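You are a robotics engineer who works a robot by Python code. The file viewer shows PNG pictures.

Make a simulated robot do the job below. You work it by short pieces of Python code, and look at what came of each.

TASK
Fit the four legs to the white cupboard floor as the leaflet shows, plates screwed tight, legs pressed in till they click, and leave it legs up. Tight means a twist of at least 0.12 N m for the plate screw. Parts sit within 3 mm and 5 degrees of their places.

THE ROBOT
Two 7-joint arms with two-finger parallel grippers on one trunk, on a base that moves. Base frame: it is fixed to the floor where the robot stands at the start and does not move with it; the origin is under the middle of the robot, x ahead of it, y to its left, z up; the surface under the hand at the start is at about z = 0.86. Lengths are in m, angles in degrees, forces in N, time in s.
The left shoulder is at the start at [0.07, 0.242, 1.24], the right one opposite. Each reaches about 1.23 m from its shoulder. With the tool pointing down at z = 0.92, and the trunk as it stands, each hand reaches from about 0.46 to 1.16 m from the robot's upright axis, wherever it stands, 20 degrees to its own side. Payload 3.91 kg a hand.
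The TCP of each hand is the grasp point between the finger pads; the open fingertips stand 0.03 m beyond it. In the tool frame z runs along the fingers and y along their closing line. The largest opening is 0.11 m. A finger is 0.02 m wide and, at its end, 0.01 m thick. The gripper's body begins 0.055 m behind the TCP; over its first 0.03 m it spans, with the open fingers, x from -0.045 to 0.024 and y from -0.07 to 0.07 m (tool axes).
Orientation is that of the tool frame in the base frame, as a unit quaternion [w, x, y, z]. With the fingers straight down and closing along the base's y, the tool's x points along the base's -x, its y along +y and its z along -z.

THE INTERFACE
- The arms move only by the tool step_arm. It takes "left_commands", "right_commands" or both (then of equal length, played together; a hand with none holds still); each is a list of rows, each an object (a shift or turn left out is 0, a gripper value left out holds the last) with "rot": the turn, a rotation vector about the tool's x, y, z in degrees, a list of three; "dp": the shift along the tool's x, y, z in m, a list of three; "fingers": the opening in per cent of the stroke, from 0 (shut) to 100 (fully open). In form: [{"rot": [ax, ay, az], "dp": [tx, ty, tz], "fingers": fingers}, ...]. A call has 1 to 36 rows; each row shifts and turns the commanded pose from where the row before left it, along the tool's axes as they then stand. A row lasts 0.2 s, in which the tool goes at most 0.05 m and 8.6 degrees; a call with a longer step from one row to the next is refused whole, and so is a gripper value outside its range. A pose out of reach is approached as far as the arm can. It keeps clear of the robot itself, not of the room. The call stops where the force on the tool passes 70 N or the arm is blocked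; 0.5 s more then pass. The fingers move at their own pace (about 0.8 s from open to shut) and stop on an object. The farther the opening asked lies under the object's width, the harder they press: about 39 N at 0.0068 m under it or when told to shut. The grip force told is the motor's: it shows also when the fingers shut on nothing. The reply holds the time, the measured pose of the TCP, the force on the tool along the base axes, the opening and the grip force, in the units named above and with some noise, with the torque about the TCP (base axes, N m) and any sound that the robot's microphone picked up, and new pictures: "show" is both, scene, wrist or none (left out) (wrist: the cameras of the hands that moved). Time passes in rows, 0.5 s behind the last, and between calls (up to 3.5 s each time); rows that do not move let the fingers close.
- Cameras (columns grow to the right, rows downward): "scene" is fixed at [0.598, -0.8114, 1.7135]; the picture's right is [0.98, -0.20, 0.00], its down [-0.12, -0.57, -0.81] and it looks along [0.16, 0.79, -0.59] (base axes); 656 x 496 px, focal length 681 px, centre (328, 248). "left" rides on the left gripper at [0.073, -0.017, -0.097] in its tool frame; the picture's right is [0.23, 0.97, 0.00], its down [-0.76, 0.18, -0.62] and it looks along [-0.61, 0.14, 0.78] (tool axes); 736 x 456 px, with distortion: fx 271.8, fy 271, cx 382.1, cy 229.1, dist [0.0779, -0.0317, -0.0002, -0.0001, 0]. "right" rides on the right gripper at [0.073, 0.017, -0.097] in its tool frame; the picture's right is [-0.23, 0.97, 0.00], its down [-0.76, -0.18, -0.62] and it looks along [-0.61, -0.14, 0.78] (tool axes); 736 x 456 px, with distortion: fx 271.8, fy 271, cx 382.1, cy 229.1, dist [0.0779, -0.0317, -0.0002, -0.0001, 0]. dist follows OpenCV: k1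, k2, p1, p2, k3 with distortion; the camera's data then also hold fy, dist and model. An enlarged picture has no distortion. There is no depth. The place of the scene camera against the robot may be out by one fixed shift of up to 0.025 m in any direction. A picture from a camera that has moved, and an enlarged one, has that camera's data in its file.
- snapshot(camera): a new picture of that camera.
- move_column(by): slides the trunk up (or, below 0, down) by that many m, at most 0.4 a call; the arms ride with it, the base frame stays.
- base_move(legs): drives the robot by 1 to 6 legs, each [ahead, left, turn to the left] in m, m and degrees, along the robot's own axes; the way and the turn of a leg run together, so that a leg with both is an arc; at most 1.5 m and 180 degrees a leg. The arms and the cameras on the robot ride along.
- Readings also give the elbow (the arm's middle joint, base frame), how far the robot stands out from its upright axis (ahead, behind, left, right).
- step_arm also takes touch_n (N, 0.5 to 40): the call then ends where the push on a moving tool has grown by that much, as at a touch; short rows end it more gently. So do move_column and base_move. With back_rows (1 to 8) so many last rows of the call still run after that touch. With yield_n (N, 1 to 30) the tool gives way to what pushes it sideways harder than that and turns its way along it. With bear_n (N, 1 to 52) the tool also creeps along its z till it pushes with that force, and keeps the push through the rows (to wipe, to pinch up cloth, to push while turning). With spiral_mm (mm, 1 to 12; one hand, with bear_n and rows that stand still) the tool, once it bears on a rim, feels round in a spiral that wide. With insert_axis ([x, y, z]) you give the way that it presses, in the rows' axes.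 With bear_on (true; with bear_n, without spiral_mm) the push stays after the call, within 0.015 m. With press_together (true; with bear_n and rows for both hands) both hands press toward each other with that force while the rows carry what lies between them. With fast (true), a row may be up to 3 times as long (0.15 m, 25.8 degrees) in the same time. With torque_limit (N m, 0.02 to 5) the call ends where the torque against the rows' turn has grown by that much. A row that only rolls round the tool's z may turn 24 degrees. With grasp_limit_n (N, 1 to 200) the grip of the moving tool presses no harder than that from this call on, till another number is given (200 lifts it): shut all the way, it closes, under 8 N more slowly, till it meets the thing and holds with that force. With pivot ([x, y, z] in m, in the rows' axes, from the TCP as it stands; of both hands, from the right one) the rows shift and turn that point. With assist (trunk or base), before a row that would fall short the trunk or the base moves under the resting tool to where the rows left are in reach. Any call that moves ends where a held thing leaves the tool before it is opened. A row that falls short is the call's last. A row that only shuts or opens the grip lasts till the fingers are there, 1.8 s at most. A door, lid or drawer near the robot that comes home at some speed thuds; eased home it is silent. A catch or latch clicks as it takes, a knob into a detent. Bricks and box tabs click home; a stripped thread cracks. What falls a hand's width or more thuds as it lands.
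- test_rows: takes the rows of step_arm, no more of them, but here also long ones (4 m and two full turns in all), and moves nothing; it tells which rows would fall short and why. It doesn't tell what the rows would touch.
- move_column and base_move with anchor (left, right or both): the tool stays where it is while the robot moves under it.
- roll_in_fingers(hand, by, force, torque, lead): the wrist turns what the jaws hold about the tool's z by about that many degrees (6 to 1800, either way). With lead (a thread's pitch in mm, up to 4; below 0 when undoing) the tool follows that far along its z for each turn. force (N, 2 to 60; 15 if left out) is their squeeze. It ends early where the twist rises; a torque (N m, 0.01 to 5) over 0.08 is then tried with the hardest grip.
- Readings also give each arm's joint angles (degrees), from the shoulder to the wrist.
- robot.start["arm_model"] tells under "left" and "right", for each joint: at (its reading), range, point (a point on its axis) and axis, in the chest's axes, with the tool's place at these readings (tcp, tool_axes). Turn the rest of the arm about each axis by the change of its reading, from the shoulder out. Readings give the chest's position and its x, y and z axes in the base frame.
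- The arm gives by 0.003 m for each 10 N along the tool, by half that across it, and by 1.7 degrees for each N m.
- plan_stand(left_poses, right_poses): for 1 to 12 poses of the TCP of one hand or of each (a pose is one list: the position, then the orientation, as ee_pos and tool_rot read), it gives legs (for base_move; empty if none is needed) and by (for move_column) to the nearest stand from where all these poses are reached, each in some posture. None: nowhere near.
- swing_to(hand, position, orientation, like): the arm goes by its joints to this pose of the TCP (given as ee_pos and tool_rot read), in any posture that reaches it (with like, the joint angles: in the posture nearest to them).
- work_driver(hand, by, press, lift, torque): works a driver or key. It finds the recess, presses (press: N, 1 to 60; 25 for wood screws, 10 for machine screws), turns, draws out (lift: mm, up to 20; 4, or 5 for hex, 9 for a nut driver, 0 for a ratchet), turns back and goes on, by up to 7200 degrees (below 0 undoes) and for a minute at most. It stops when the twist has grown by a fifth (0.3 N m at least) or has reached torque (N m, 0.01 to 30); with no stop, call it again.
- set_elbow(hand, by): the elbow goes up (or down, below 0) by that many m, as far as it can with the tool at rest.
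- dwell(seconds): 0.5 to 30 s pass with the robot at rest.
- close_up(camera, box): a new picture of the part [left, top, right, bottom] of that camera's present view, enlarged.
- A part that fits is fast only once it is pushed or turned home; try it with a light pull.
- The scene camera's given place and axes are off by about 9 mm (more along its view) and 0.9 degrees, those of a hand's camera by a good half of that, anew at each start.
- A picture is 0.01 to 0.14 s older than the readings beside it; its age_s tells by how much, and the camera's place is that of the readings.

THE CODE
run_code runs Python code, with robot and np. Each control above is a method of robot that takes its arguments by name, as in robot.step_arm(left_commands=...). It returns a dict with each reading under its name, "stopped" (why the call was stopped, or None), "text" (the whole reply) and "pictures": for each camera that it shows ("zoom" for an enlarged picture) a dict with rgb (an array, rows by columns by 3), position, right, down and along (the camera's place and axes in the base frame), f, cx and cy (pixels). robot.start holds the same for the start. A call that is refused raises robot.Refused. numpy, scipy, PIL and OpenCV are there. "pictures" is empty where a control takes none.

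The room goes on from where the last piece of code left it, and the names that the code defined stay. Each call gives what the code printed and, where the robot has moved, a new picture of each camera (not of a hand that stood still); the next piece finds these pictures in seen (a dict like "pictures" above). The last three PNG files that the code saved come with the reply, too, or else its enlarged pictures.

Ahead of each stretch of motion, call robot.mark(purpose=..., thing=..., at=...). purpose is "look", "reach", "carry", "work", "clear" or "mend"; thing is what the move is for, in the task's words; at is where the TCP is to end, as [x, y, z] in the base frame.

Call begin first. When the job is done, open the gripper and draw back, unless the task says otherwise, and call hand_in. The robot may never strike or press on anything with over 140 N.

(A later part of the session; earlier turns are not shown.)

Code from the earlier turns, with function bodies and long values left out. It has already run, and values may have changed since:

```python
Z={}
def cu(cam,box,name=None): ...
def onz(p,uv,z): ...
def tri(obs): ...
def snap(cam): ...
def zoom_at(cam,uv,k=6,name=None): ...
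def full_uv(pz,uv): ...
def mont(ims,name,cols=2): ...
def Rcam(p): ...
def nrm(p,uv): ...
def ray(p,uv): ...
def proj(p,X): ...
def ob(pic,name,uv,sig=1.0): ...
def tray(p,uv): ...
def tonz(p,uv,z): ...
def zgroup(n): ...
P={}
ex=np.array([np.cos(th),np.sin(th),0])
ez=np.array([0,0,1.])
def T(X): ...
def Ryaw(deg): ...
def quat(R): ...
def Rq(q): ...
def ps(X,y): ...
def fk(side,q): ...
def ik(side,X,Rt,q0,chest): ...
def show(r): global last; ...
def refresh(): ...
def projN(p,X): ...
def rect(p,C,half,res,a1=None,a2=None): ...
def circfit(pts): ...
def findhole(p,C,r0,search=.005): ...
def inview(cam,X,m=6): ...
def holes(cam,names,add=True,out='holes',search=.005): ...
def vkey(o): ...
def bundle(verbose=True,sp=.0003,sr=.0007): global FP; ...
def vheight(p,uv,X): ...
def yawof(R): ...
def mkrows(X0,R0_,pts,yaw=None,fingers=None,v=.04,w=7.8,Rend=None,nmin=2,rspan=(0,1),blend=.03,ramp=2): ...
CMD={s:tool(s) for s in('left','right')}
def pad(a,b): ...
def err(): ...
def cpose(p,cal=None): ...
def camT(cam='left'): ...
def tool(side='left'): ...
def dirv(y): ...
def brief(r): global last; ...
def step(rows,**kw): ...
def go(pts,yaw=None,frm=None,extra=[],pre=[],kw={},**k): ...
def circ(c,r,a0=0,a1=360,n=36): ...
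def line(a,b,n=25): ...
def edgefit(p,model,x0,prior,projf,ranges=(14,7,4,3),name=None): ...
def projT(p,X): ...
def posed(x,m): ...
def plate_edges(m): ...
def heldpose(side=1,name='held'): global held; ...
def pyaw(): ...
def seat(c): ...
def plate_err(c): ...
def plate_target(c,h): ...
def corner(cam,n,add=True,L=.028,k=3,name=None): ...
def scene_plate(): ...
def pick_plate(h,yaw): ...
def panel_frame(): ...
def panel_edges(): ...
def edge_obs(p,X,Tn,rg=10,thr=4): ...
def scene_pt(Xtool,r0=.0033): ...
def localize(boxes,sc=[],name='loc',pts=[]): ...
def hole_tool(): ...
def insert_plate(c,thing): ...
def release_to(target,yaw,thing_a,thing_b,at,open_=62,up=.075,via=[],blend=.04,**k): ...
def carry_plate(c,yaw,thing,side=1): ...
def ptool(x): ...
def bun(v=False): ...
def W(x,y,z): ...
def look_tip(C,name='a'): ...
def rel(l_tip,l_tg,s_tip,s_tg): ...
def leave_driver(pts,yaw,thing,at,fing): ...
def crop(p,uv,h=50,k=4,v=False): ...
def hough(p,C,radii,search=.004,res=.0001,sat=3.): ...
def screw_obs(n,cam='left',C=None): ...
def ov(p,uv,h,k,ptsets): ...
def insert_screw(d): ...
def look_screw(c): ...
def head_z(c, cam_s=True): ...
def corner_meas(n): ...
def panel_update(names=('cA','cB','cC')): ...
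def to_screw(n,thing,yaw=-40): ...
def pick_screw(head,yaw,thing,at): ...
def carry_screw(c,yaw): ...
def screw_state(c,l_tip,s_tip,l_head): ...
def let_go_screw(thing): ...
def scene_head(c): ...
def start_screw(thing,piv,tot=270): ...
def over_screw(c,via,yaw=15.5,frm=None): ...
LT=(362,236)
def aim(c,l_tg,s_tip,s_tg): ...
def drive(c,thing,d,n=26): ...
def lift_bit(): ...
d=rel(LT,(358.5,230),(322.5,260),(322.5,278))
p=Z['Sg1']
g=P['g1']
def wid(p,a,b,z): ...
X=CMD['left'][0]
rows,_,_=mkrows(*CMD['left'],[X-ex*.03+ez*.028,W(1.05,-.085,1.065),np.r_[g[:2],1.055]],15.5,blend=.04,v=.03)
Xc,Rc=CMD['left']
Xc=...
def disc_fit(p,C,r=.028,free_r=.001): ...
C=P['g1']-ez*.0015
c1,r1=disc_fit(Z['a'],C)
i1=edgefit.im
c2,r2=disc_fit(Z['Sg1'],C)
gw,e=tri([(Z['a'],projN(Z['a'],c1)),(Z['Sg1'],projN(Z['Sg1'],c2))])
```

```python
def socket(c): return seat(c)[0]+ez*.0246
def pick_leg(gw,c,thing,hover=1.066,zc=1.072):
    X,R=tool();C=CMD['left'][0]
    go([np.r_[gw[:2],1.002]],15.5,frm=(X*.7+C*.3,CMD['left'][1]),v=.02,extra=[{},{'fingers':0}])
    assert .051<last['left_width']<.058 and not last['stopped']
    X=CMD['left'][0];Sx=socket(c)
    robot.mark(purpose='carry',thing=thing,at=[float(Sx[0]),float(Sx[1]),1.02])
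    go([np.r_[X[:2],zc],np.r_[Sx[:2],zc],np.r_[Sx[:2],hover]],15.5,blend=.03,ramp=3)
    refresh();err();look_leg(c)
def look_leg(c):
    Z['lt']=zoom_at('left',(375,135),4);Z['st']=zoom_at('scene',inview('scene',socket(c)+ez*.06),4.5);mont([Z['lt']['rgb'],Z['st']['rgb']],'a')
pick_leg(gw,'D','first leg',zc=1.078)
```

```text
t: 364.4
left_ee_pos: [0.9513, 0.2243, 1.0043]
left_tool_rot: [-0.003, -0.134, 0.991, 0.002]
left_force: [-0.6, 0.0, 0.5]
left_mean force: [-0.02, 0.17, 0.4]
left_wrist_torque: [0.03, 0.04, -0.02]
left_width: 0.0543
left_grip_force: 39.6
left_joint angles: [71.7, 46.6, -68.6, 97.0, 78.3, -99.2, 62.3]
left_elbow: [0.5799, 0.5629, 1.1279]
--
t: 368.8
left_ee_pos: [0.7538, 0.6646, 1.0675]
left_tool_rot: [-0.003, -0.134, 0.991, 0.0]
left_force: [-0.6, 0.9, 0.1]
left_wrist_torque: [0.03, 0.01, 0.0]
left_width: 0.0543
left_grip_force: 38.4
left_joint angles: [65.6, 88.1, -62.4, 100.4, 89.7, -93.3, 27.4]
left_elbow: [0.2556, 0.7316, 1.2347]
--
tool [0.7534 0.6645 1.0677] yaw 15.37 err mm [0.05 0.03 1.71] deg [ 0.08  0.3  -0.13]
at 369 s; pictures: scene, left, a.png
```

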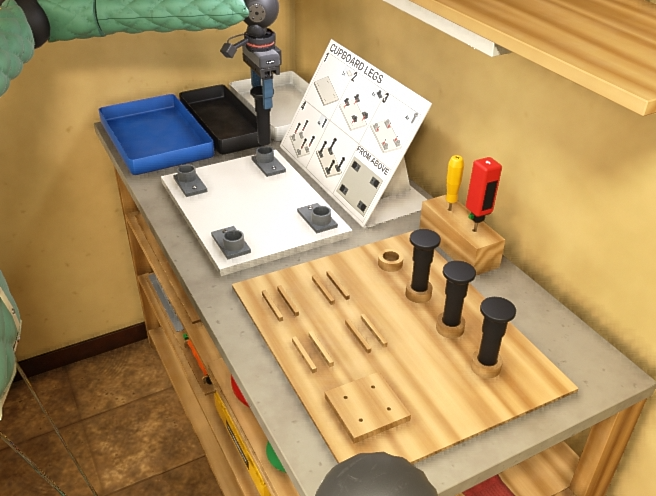

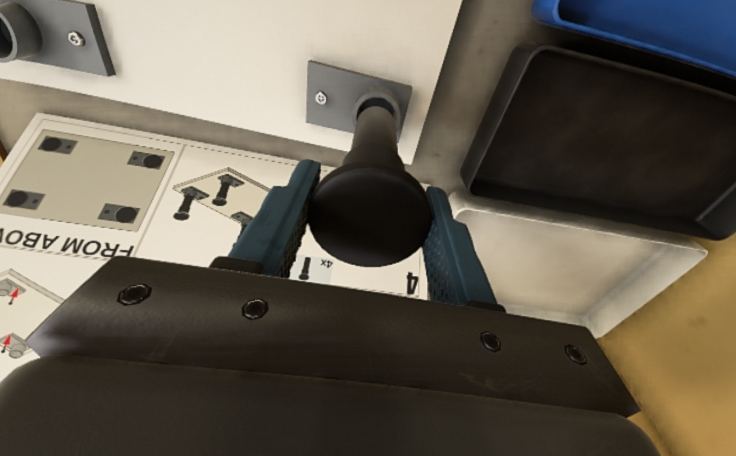

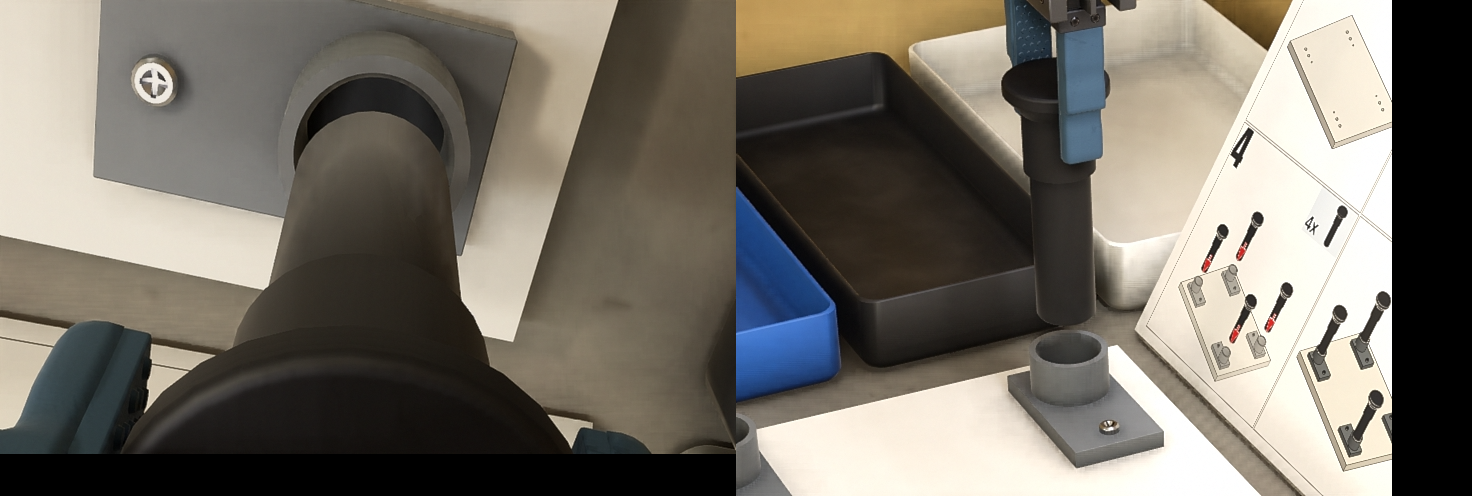

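```python
def arc_fit(p,C,r,near=True,span=80,free_r=.0003,ranges=(12,7,4,3)):
    o,_=cpose(p);a=np.degrees(np.arctan2(*(C-o)[1::-1]))+(180 if near else 0)
    x=edgefit(p,lambda x:circ(C+np.r_[x[:2],0],x[2],a-span,a+span,40),[0,0,r],np.array([.004,.004,free_r]),projN,ranges=ranges)
    return C+np.r_[x[:2],0],x[2]
def leg_state(c,boxes):
    localize(boxes,name='loc');X,R=tool();Sx=socket(c);Bm=X+R@np.array([0,0,.1325])
    pl=zoom_at('left',(377,115),6);ps_=zoom_at('scene',inview('scene',Sx+ez*.01),6)
    bl,r1=arc_fit(pl,Bm,.016,span=65,ranges=(20,10,5,3));bs,r2=arc_fit(ps_,Bm,.016,ranges=(8,5,3));sl,r3=arc_fit(pl,Sx,.018,span=70);ss,r4=arc_fit(ps_,Sx,.018,ranges=(4,3))
    b,e=tri([(pl,projN(pl,bl)),(ps_,projN(ps_,bs))]);s,e2=tri([(pl,projN(pl,sl)),(ps_,projN(ps_,ss))])
    print('r',np.round([r1,r2,r3,r4],4),e,e2,'end in tool',(R.T@(b-X)*1000).round(1),'socket vs model',((s-Sx)*1000).round(1),'end-socket',((b-s)*1000).round(2))
    mont([ov(pl,projN(pl,s),150,2,[(projN(pl,circ(b,r1)[0]),(255,0,0)),(projN(pl,circ(s,r3)[0]),(0,255,0))]),ov(ps_,projN(ps_,s+ez*.008),100,3,[(projN(ps_,circ(b,r2)[0]),(255,0,0)),(projN(ps_,circ(s,r4)[0]),(0,255,0))])],'b')
    return b-s
d=leg_state('D',[[0,50,310,190],[380,0,520,175]])
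```

```text
loc [78, 65] [ 0.09  0.19  0.22  0.06 -0.2   1.89] tail res [] med 0.01
edges 40 of 40 median px 0.05 inl 1.0
edges 40 of 40 median px 0.16 inl 0.92
edges 40 of 40 median px 0.01 inl 1.0
edges 40 of 40 median px 0.07 inl 1.0
r [0.016  0.0146 0.018  0.0178] [0.0006 0.0006] [0.0001 0.0001] end in tool [ -0.4  -0.3 133.5] socket vs model [-0.   0.5  0.4] end-socket [-0.01 -0.08 21.73]
crop origin 215 96 scale 2
crop origin 227 153 scale 3
at 369 s; pictures: loc.png, b.png
```

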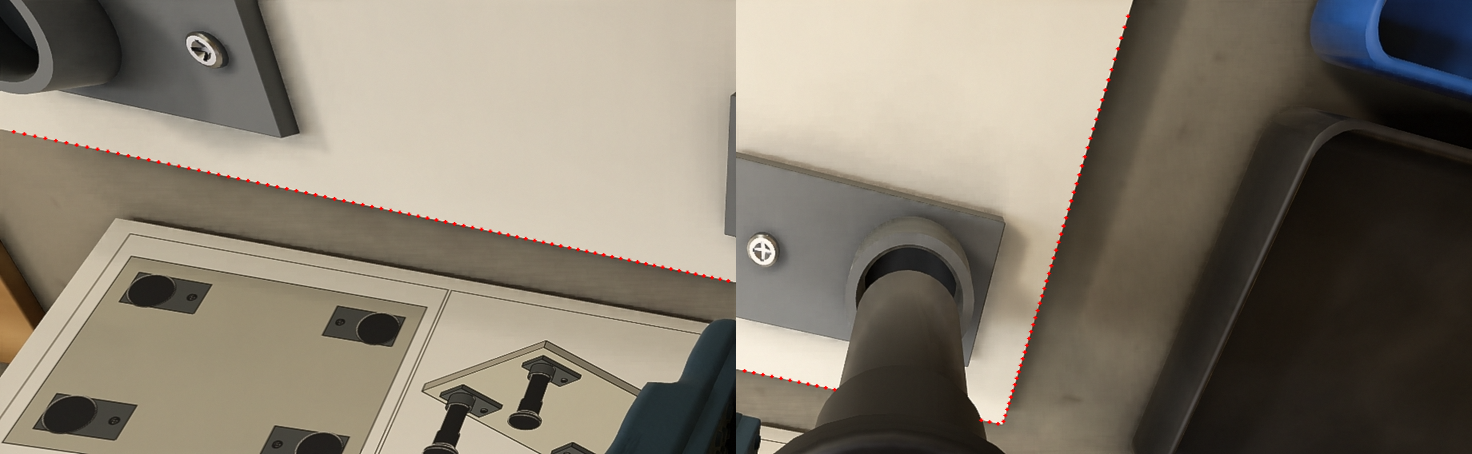

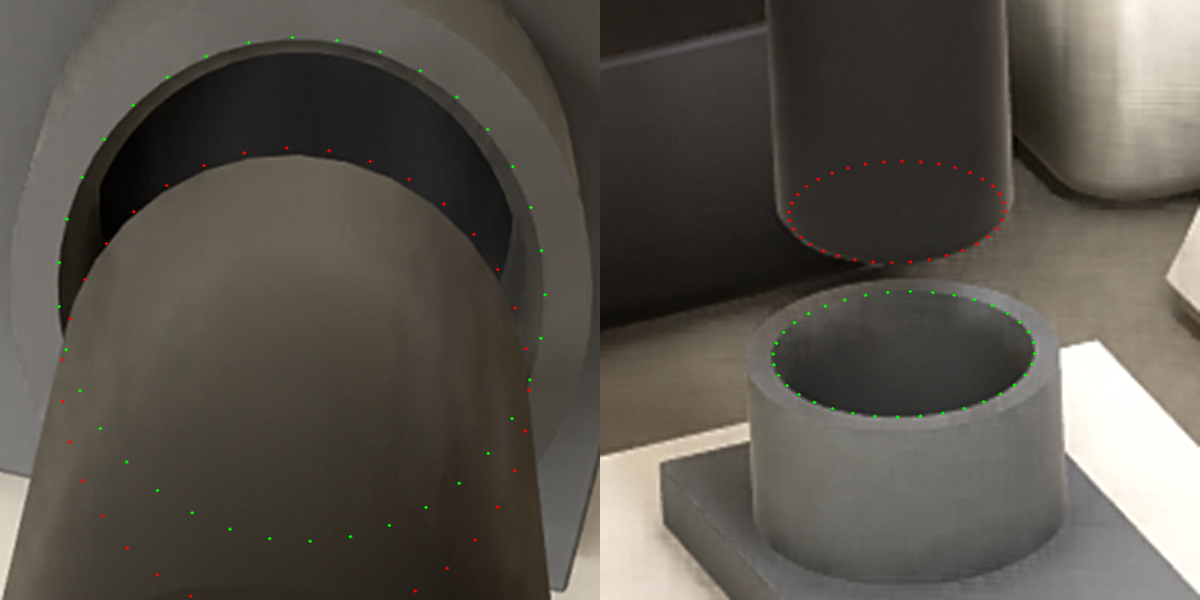

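```python
def insert_leg(d):
    X=CMD['left'][0];z0=tool()[0][2]
    go([X-[d[0],d[1],d[2]*.6],X-d-ez*.028],v=.005,blend=.002,ramp=1,kw=dict(touch_n=8))
    refresh();z=(tool()[0][2]+last['left_ee_pos'][2])/2
    if last['stopped']: CMD['left']=(np.r_[CMD['left'][0][:2],z],CMD['left'][1])
    print('depth in socket mm',(z0-z-d[2])*1000);return z0-d[2]
zrim=insert_leg(d);look_leg('D')
```

```text
t: 371.8
left_ee_pos: [0.7541, 0.6655, 1.022]
left_tool_rot: [-0.003, -0.134, 0.991, 0.001]
left_force: [0.2, 0.5, -0.3]
left_wrist_torque: [0.04, -0.01, -0.01]
left_width: 0.0543
left_grip_force: 38.5
left_joint angles: [62.4, 88.1, -64.0, 100.3, 88.7, -88.6, 27.4]
left_elbow: [0.2535, 0.7322, 1.2315]
heard: snap
stopped in row 11 (left hand): the force on the tool changed by as much as was asked; the commanded pose now lies on the row's line, as far along as the tool got
--
depth in socket mm 23.486993701604007
at 372 s; pictures: scene, left, a.png
```

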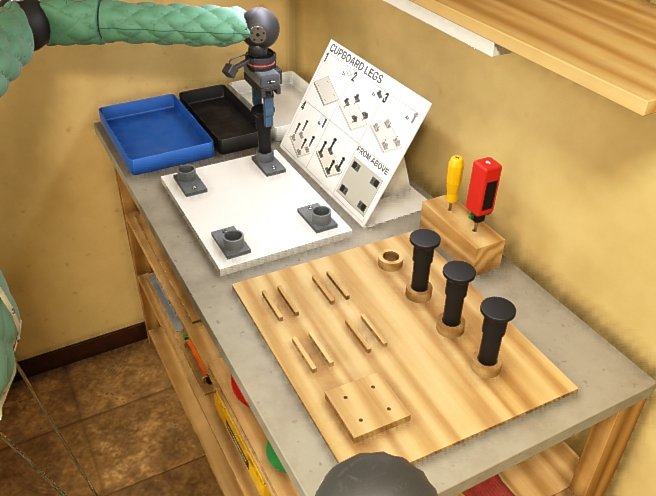

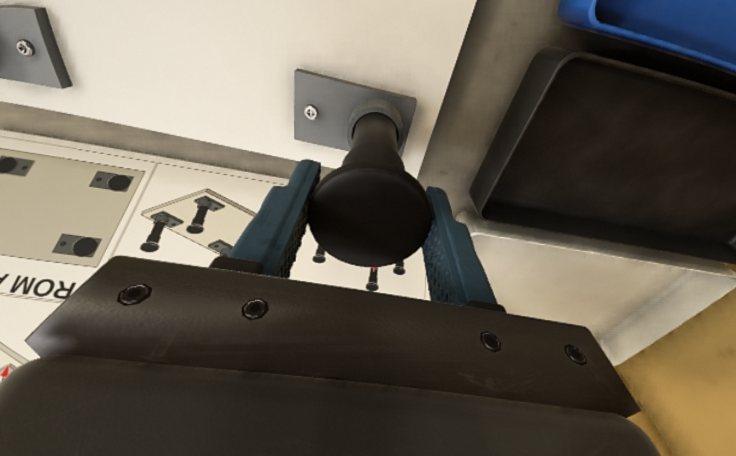

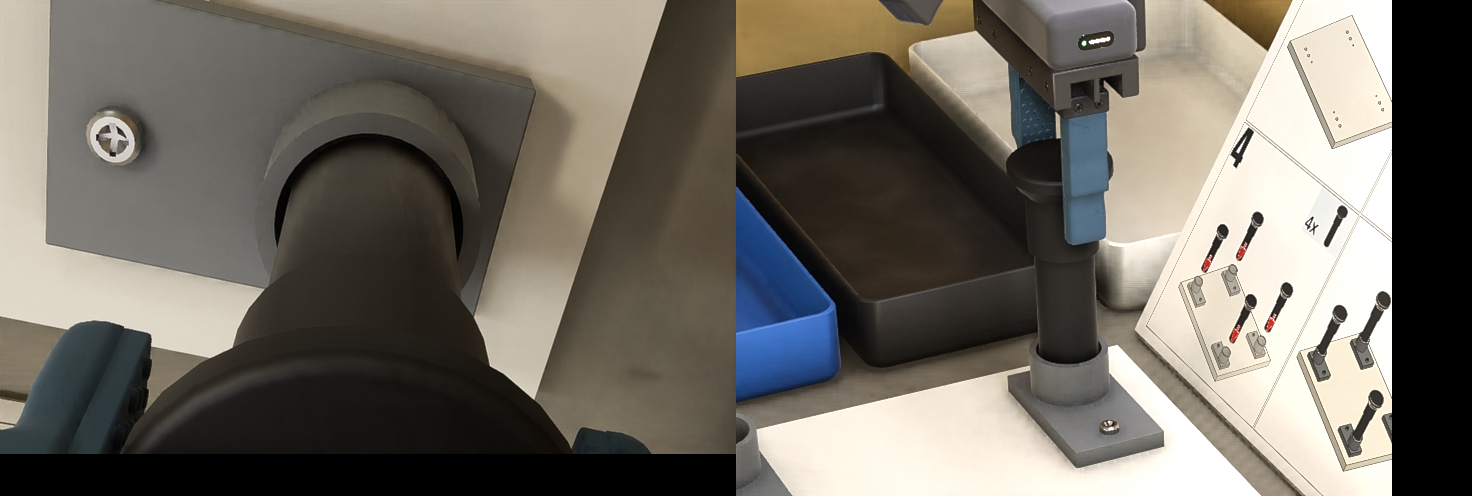

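```python
def press_pull(thing):
    robot.mark(purpose='work',thing=thing,at=CMD['left'][0].tolist())
    step([{'dp':[0,0,.0025]}]*2+[{}]*2);zp=last['left_ee_pos'][2];f=last['left_force'][2]
    step([{'dp':[0,0,-(f*.0003+.0017)/3]}]*3+[{}]*3);refresh()
press_pull('first leg');look_leg('D')
```

```text
t: 372.6
left_ee_pos: [0.7541, 0.6654, 1.022]
left_tool_rot: [-0.003, -0.134, 0.991, 0.001]
left_force: [-0.7, 2.3, 10.4]
left_mean force: [-0.16, 2.54, 10.56]
left_wrist_torque: [-0.01, 0.07, -0.02]
left_width: 0.0543
left_grip_force: 38.3
left_joint angles: [62.3, 88.0, -64.0, 100.2, 88.7, -88.6, 27.3]
left_elbow: [0.2537, 0.7304, 1.2286]
--
t: 373.9
left_ee_pos: [0.7545, 0.6655, 1.022]
left_tool_rot: [-0.003, -0.133, 0.991, 0.001]
left_force: [-3.7, -0.3, -0.3]
left_mean force: [-3.19, 0.66, -0.63]
left_wrist_torque: [0.03, 0.03, -0.03]
left_width: 0.0543
left_grip_force: 38.0
left_joint angles: [62.3, 87.9, -63.9, 100.2, 88.7, -88.8, 27.3]
left_elbow: [0.2537, 0.7304, 1.2286]
--
at 374 s; pictures: scene, a.png
```

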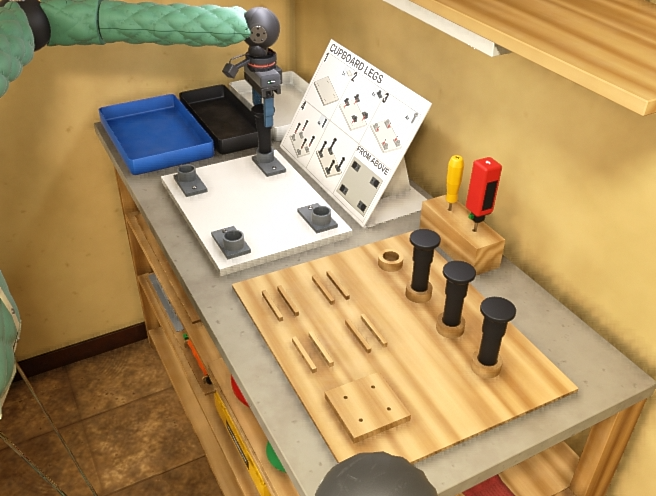

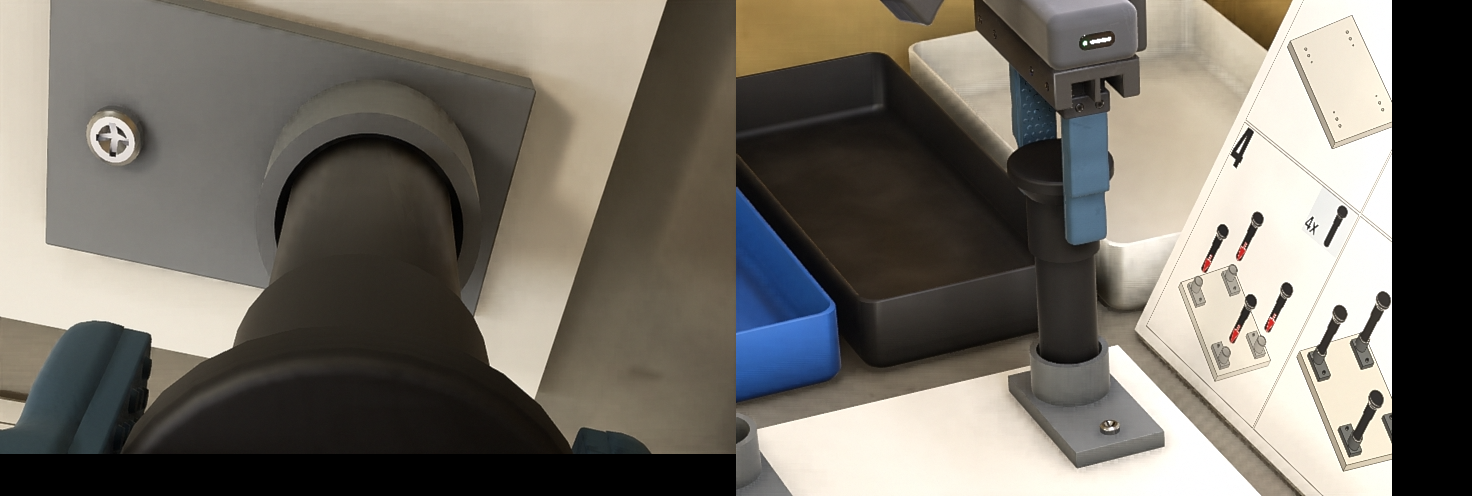

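```python
step([{'dp':[0,0,-.0011]}]*2+[{}]*3)
```

```text
t: 375.0
left_ee_pos: [0.7536, 0.6642, 1.0224]
left_tool_rot: [-0.003, -0.132, 0.991, 0.001]
left_force: [-2.4, -0.5, -5.1]
left_mean force: [-2.21, -0.01, -5.39]
left_wrist_torque: [0.02, 0.01, -0.07]
left_width: 0.0543
left_grip_force: 38.2
left_joint angles: [62.3, 88.0, -63.8, 100.3, 88.7, -88.8, 27.3]
left_elbow: [0.2537, 0.7304, 1.2286]
--
at 375 s; pictures: scene
```

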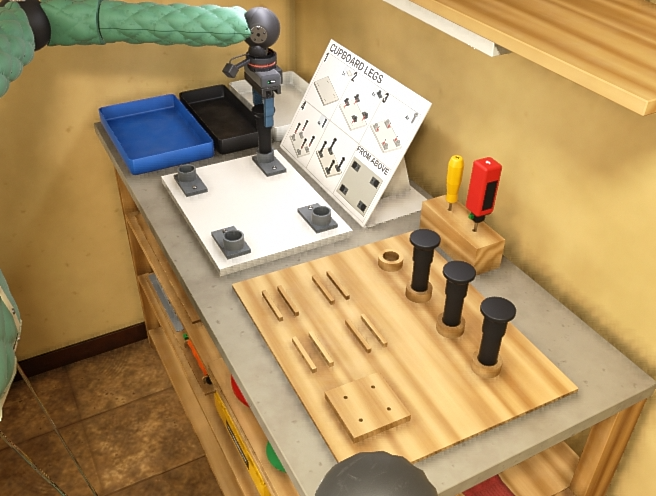

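```python
def to_leg(n,a,b):
    X=CMD['left'][0]
    robot.mark(purpose='clear',thing=a,at=X.tolist());step([{'dp':[0,0,.002]},{'fingers':72}]);assert last['left_width']>.072
    X=np.r_[CMD['left'][0][:2],(tool()[0][2]+last['left_ee_pos'][2])/2];CMD['left']=(X,CMD['left'][1])
    robot.mark(purpose='reach',thing=b,at=[float(P[n][0]),float(P[n][1]),1.002])
    go([X+ez*.07,np.r_[P[n][:2],1.055]],15.5,blend=.025);refresh();err()
    pl=cu('left',[260,110,490,290]);C=P[n].copy();c1,r1=disc_fit(pl,C,.0277,.0002);i1=edgefit.im
    c2,r2=disc_fit(Z['S'+n],C,.0277,.0002);mont([i1,edgefit.im],'c')
    localize([],pts=[(pl,projN(pl,c1),c2)]);err();print(c1,c2);return c2
for n in('g2','g3','g4'): Z['S'+n]=zoom_at('scene',inview('scene',P[n]),6)
gw=to_leg('g2','first leg','second leg')
```

```text
t: 375.9
left_ee_pos: [0.7533, 0.6642, 1.0225]
left_tool_rot: [-0.001, -0.135, 0.991, -0.001]
left_force: [1.0, 1.0, -0.3]
left_wrist_torque: [0.01, 0.03, -0.01]
left_width: 0.0793
left_grip_force: 0.1
left_joint angles: [62.2, 88.1, -63.8, 100.3, 88.8, -88.3, 27.6]
left_elbow: [0.2537, 0.7336, 1.2288]
--
t: 380.6
left_ee_pos: [0.9784, 0.1251, 1.0535]
left_tool_rot: [-0.001, -0.135, 0.991, 0.0]
left_force: [0.0, -0.2, 0.8]
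left_wrist_torque: [0.01, 0.03, 0.0]
left_width: 0.0793
left_grip_force: 0.0
left_joint angles: [77.4, 37.5, -70.6, 92.9, 80.2, -101.7, 68.2]
left_elbow: [0.6421, 0.4953, 1.1526]
--
tool [0.9774 0.1241 1.0541] yaw 15.59 err mm [ 1.21  0.73 -0.85] deg [ 0.15 -0.05  0.09]
edges 50 of 50 median px 0.02 inl 1.0
edges 50 of 50 median px 0.22 inl 1.0
loc [] [ 0.38  0.16  0.61  2.05 -0.53  0.22] tail res [ 0. -0.] med 0.41
tool [0.9775 0.1245 1.0536] yaw 15.56 err mm [ 1.32  1.15 -1.38] deg [0.08 0.05 0.06]
[0.9778 0.1223 1.0035] [0.9776 0.1226 1.0035]
at 381 s; pictures: scene, left, c.png
```

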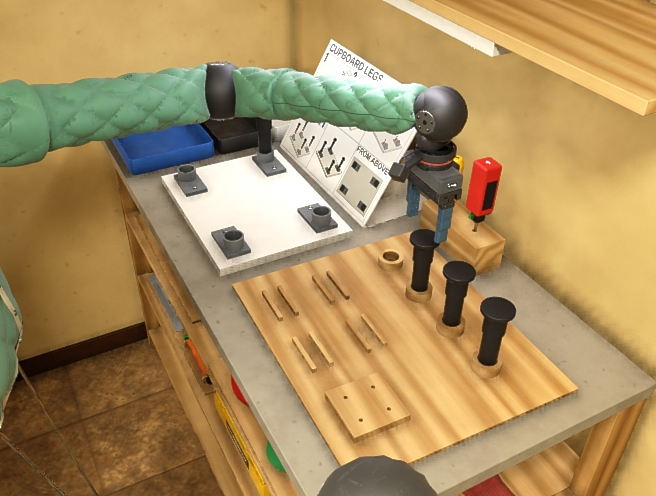

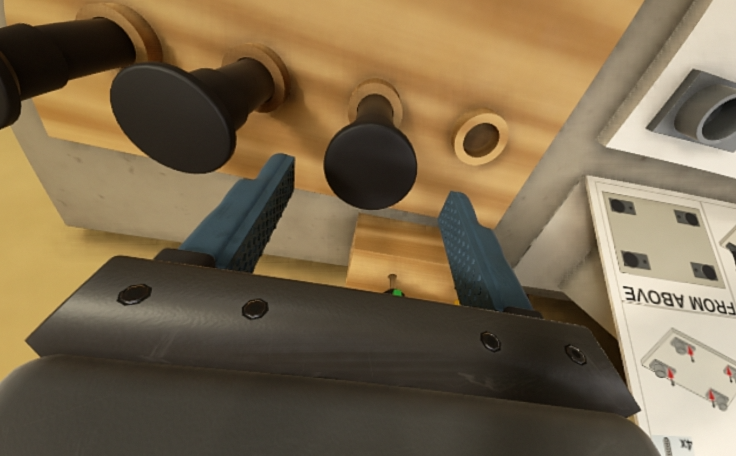

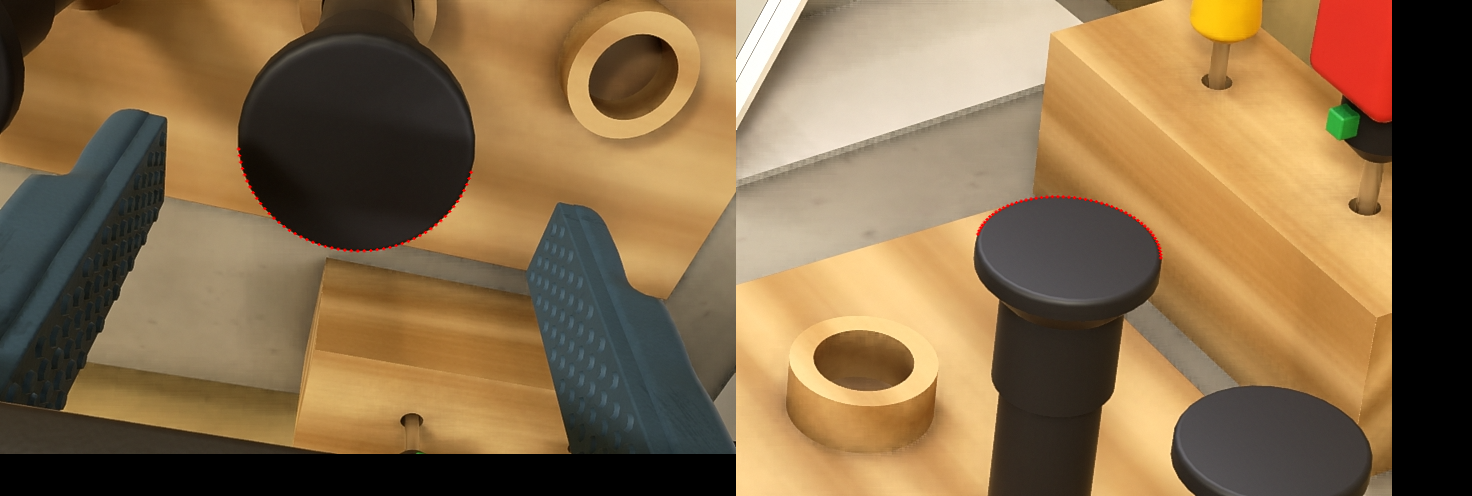

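```python
panel_update();pick_leg(gw,'B','second leg',hover=1.06,zc=1.07)
d=leg_state('B',[[270,0,500,110],[400,60,560,200],[0,150,260,280]])
```

```text
edges 50 of 50 median px 0.01 inl 1.0
edges 50 of 50 median px 0.0 inl 1.0
edges 50 of 50 median px 0.01 inl 1.0
panel shift mm [-0.16 -0.53] deg -0.28 res [0.08 0.12 0.12]
t: 382.7
left_ee_pos: [0.9767, 0.1245, 1.0015]
left_tool_rot: [-0.003, -0.135, 0.991, 0.002]
left_force: [0.9, 0.6, 0.2]
left_mean force: [-0.14, 0.04, 0.03]
left_wrist_torque: [0.01, -0.05, -0.03]
left_width: 0.0546
left_grip_force: 39.2
left_joint angles: [74.2, 37.4, -71.5, 92.6, 77.5, -99.1, 67.8]
left_elbow: [0.638, 0.4935, 1.1283]
--
t: 388.0
left_ee_pos: [0.5629, 0.6115, 1.0604]
left_tool_rot: [-0.003, -0.135, 0.991, 0.002]
left_force: [-0.1, 0.6, -0.6]
left_wrist_torque: [-0.01, 0.0, 0.0]
left_width: 0.0546
left_grip_force: 39.4
left_joint angles: [66.7, 109.0, -70.7, 124.6, 94.3, -83.6, 32.1]
left_elbow: [0.0725, 0.7142, 1.3044]
--
tool [0.562  0.6096 1.0608] yaw 15.49 err mm [-0.17  0.71  0.83] deg [ 0.24  0.28 -0.01]
loc [61, 41, 75] [ 0.32  0.82  0.55 -0.8  -0.05 -1.12] tail res [] med 0.03
edges 40 of 40 median px 0.23 inl 1.0
edges 40 of 40 median px 0.17 inl 0.95
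edges 40 of 40 median px 0.0 inl 1.0
edges 40 of 40 median px 0.02 inl 1.0
r [0.0162 0.0142 0.018  0.0178] [0.0004 0.0004] [0. 0.] end in tool [ -1.2  -0.9 132.5] socket vs model [-0.  -0.4  0.4] end-socket [ 1.52  1.82 16.03]
crop origin 202 98 scale 2
crop origin 228 152 scale 3
at 388 s; pictures: scene, left, a.png, loc.png, b.png
```

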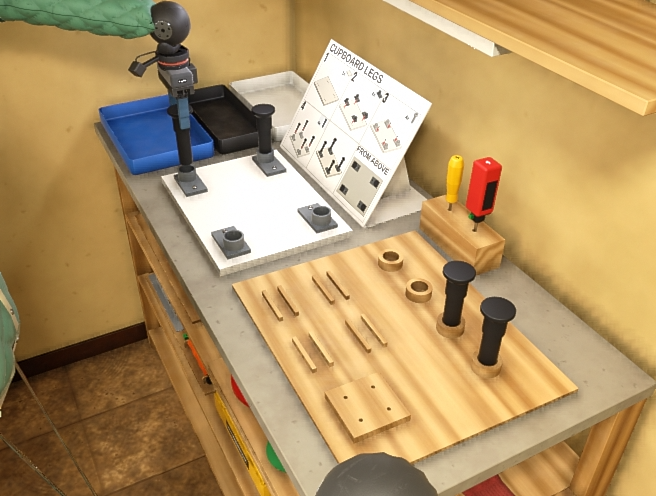

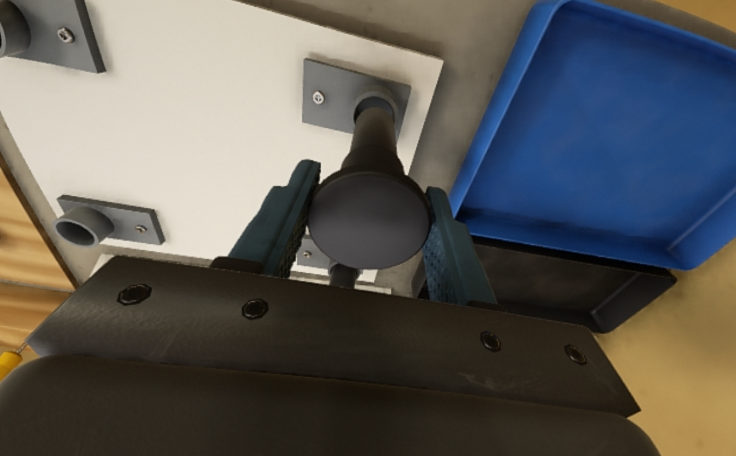

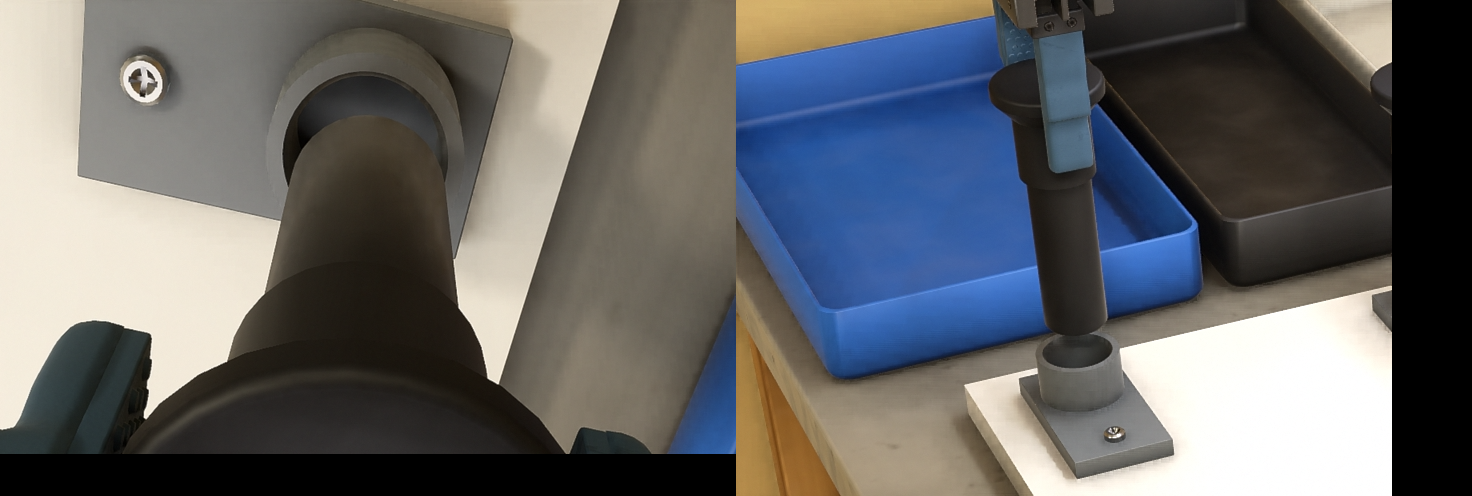

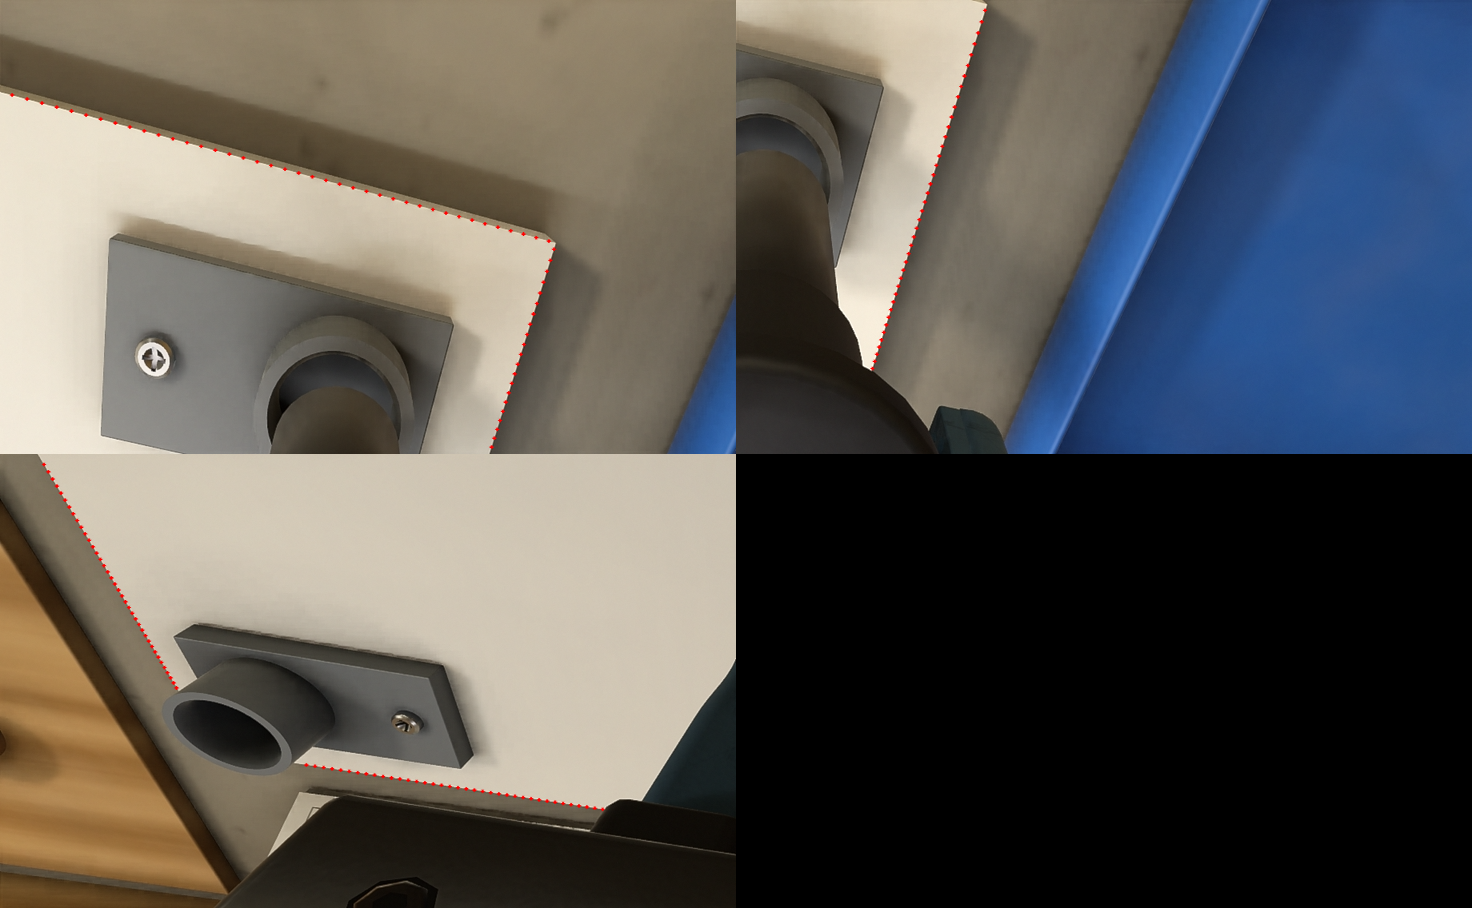

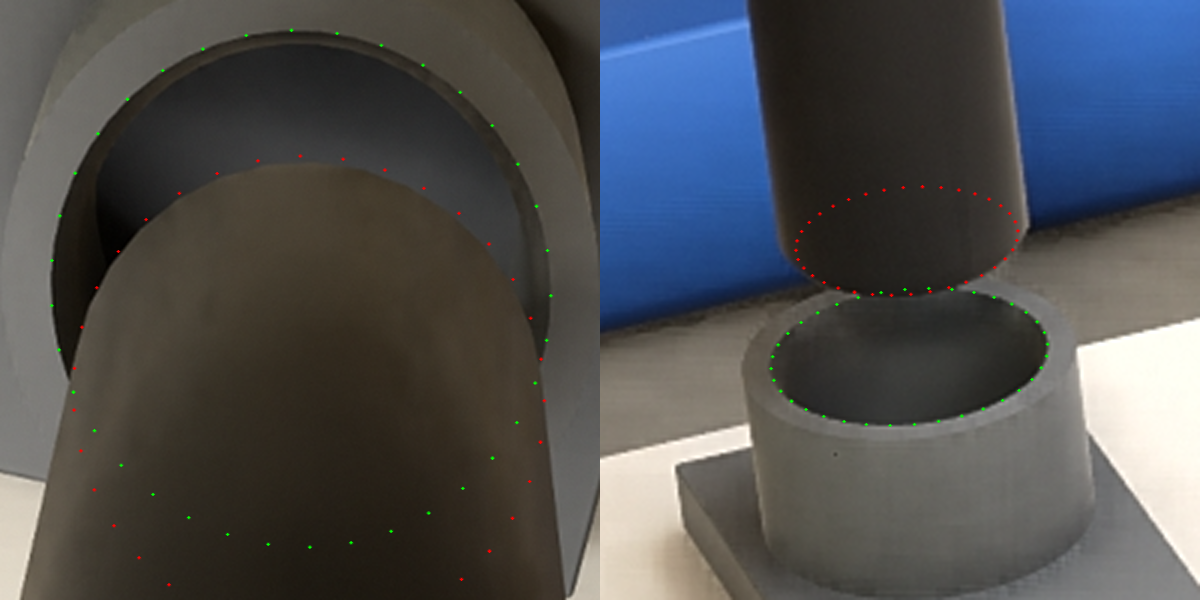

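```python
def fit_leg(d,thing):
    X=CMD['left'][0];z0=tool()[0][2]
    go([X-[d[0],d[1],d[2]*.6],X-d-ez*.030],v=.005,blend=.002,ramp=1,extra=[{}],kw=dict(touch_n=25))
    refresh();z=(tool()[0][2]+last['left_ee_pos'][2])/2;print('depth in socket mm',(z0-z-d[2])*1000)
    if 'heard: snap' in last['text']:
        robot.mark(purpose='work',thing=thing,at=np.r_[CMD['left'][0][:2],z].tolist())
        f=max(last['left_force'][2],0)
        step([{'dp':[0,0,-(f+5)/2200/3]}]*3+[{}]*3);refresh()
fit_leg(d,'second leg');look_leg('B')
```

```text
t: 390.6
left_ee_pos: [0.5621, 0.6085, 1.0205]
left_tool_rot: [0.0, -0.136, 0.991, 0.003]
left_force: [1.9, 0.1, 15.5]
left_wrist_torque: [0.02, -0.02, -0.03]
left_width: 0.0546
left_grip_force: 39.0
left_joint angles: [64.3, 108.7, -73.7, 124.7, 91.6, -78.7, 32.7]
left_elbow: [0.0792, 0.7162, 1.3086]
heard: snap
--
depth in socket mm 23.777476296781618
t: 391.8
left_ee_pos: [0.5618, 0.6084, 1.0205]
left_tool_rot: [-0.002, -0.136, 0.991, 0.002]
left_force: [2.6, 0.0, -6.5]
left_mean force: [2.51, -0.47, -6.42]
left_wrist_torque: [0.02, -0.01, 0.06]
left_width: 0.0546
left_grip_force: 38.7
left_joint angles: [64.2, 108.8, -73.5, 125.0, 91.7, -78.9, 32.9]
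left_elbow: [0.0777, 0.7161, 1.3102]
--
at 392 s; pictures: scene, left, a.png
```

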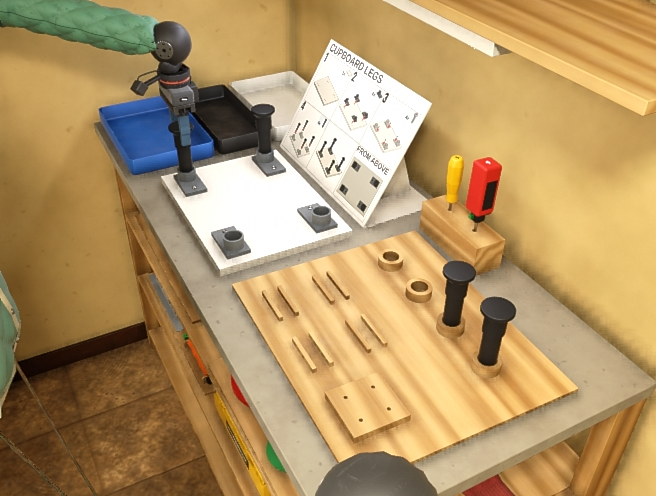

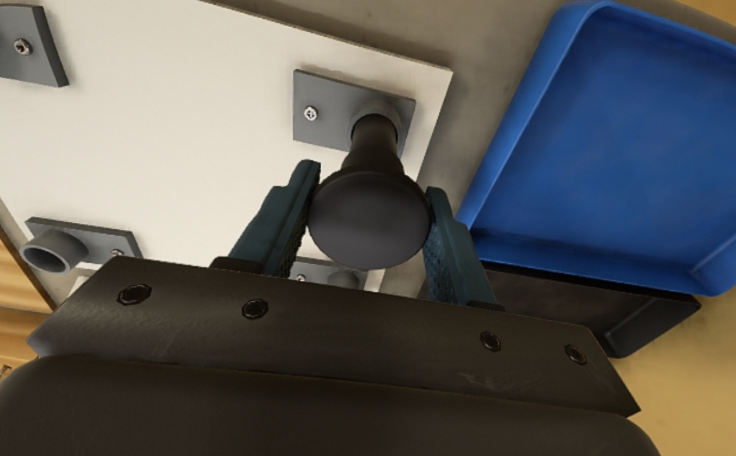

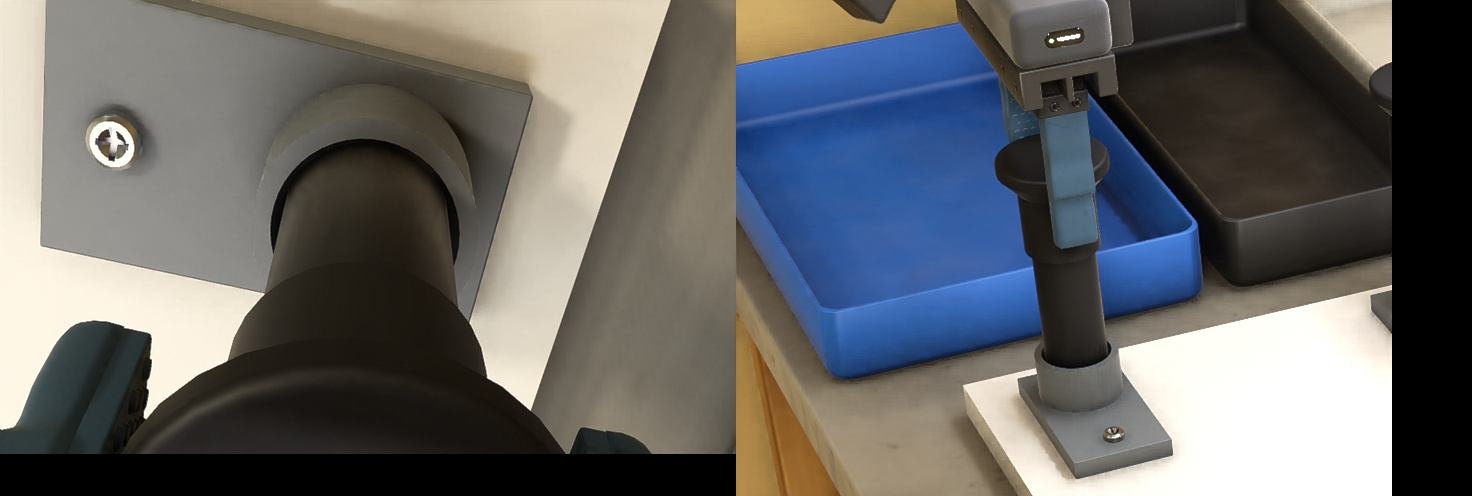

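```python
gw=to_leg('g3','second leg','third leg')
```

```text
t: 393.3
left_ee_pos: [0.5603, 0.6074, 1.0215]
left_tool_rot: [0.001, -0.136, 0.991, 0.001]
left_force: [-0.2, -0.3, 0.6]
left_wrist_torque: [-0.01, 0.01, 0.0]
left_width: 0.0794
left_grip_force: 0.1
left_joint angles: [64.3, 109.0, -73.5, 125.1, 91.8, -78.5, 32.8]
left_elbow: [0.0766, 0.7162, 1.309]
--
t: 398.8
left_ee_pos: [1.0073, 0.0236, 1.0519]
left_tool_rot: [0.001, -0.136, 0.991, 0.002]
left_force: [0.4, 0.8, -0.2]
left_wrist_torque: [-0.04, 0.0, -0.02]
left_width: 0.0794
left_grip_force: 0.1
left_joint angles: [78.1, 27.2, -70.9, 85.9, 77.6, -102.2, 71.2]
left_elbow: [0.6865, 0.4114, 1.1504]
--
tool [1.0045 0.0215 1.0523] yaw 15.7 err mm [-0.05 -0.54 -2.75] deg [ 0.28 -0.33  0.2 ]
edges 50 of 50 median px 0.03 inl 1.0
edges 50 of 50 median px 0.01 inl 1.0
loc [] [ 0.23  0.41  0.56  0.96 -0.12  0.54] tail res [-0. -0.] med 0.34
tool [1.0049 0.022  1.052 ] yaw 15.67 err mm [ 0.35 -0.08 -3.  ] deg [ 0.27 -0.27  0.17]
[1.0046 0.0209 1.0035] [1.0049 0.0213 1.0035]
at 399 s; pictures: scene, left, c.png
```

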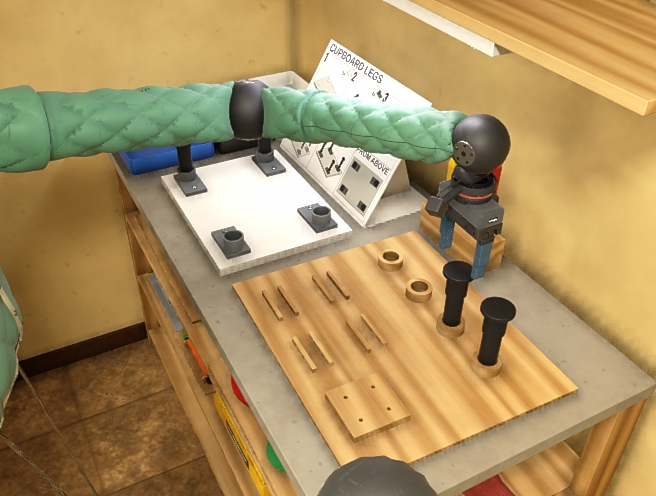

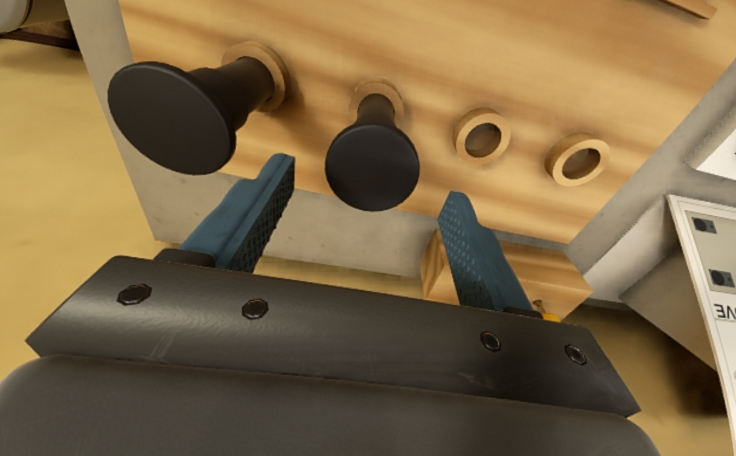

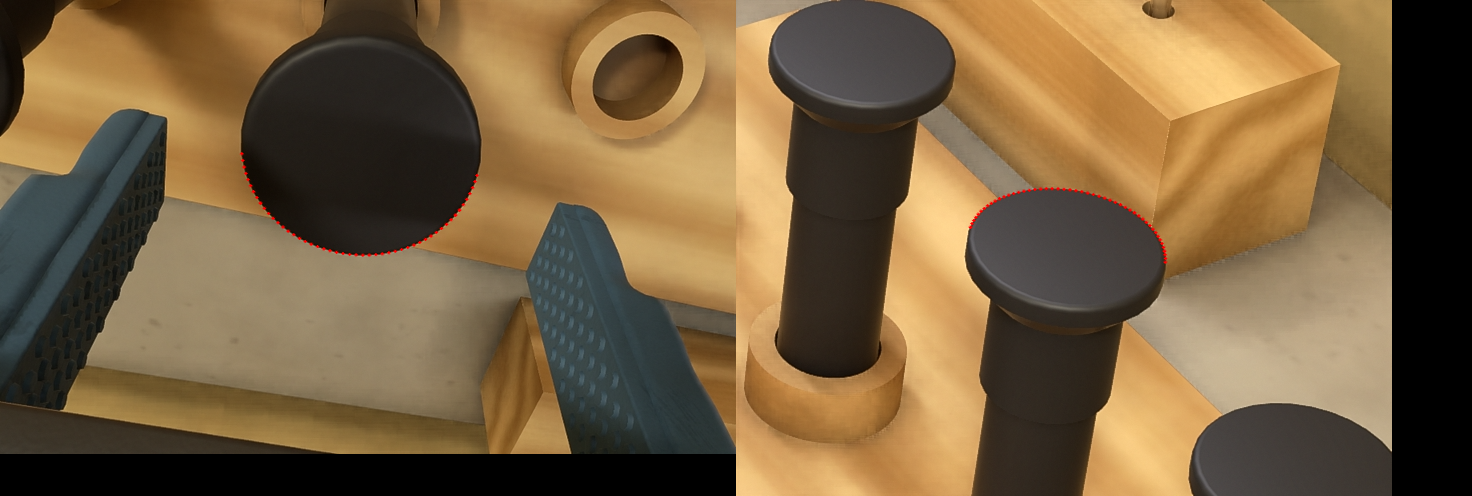

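```python
panel_update();pick_leg(gw,'C','third leg',hover=1.06,zc=1.07)
d=leg_state('C',[[250,0,380,150],[400,120,700,250]])
```

```text
edges 50 of 50 median px 0.01 inl 1.0
edges 50 of 50 median px 0.0 inl 1.0
edges 50 of 50 median px 0.0 inl 1.0
panel shift mm [-0.46 -0.44] deg -0.2 res [0.02 0.09 0.09]
t: 401.1
left_ee_pos: [1.0075, 0.0225, 1.0019]
left_tool_rot: [-0.002, -0.136, 0.991, 0.0]
left_force: [-0.1, -0.6, 1.4]
left_mean force: [-0.1, -0.01, 0.31]
left_wrist_torque: [0.05, 0.01, -0.03]
left_width: 0.0543
left_grip_force: 38.3
left_joint angles: [75.7, 27.3, -72.6, 85.3, 76.1, -99.1, 70.6]
left_elbow: [0.6846, 0.4075, 1.1268]
--
t: 404.5
left_ee_pos: [0.8373, 0.3764, 1.0604]
left_tool_rot: [-0.002, -0.136, 0.991, 0.0]
left_force: [0.5, -1.1, -0.6]
left_wrist_torque: [0.0, -0.01, 0.04]
left_width: 0.0543
left_grip_force: 38.1
left_joint angles: [70.9, 66.6, -64.5, 110.3, 85.5, -99.7, 57.2]
left_elbow: [0.4357, 0.6783, 1.1742]
--
tool [0.8369 0.3756 1.0599] yaw 15.69 err mm [-0.12 -0.76 -0.09] deg [-0.02  0.07  0.19]
loc [45, 91] [ 0.32  1.34 -0.7   0.45  1.76  1.63] tail res [] med 0.01
edges 40 of 40 median px 0.01 inl 1.0
edges 40 of 40 median px 0.26 inl 0.98
edges 40 of 40 median px 0.01 inl 1.0
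edges 40 of 40 median px 0.1 inl 1.0
r [0.0162 0.0146 0.0179 0.0178] [0.0005 0.0005] [0.0001 0.0001] end in tool [  0.2  -1.1 131.9] socket vs model [0.5 0.5 0.3] end-socket [-0.66 -1.41 16.95]
crop origin 216 112 scale 2
crop origin 230 150 scale 3
at 405 s; pictures: scene, left, a.png, loc.png, b.png
```

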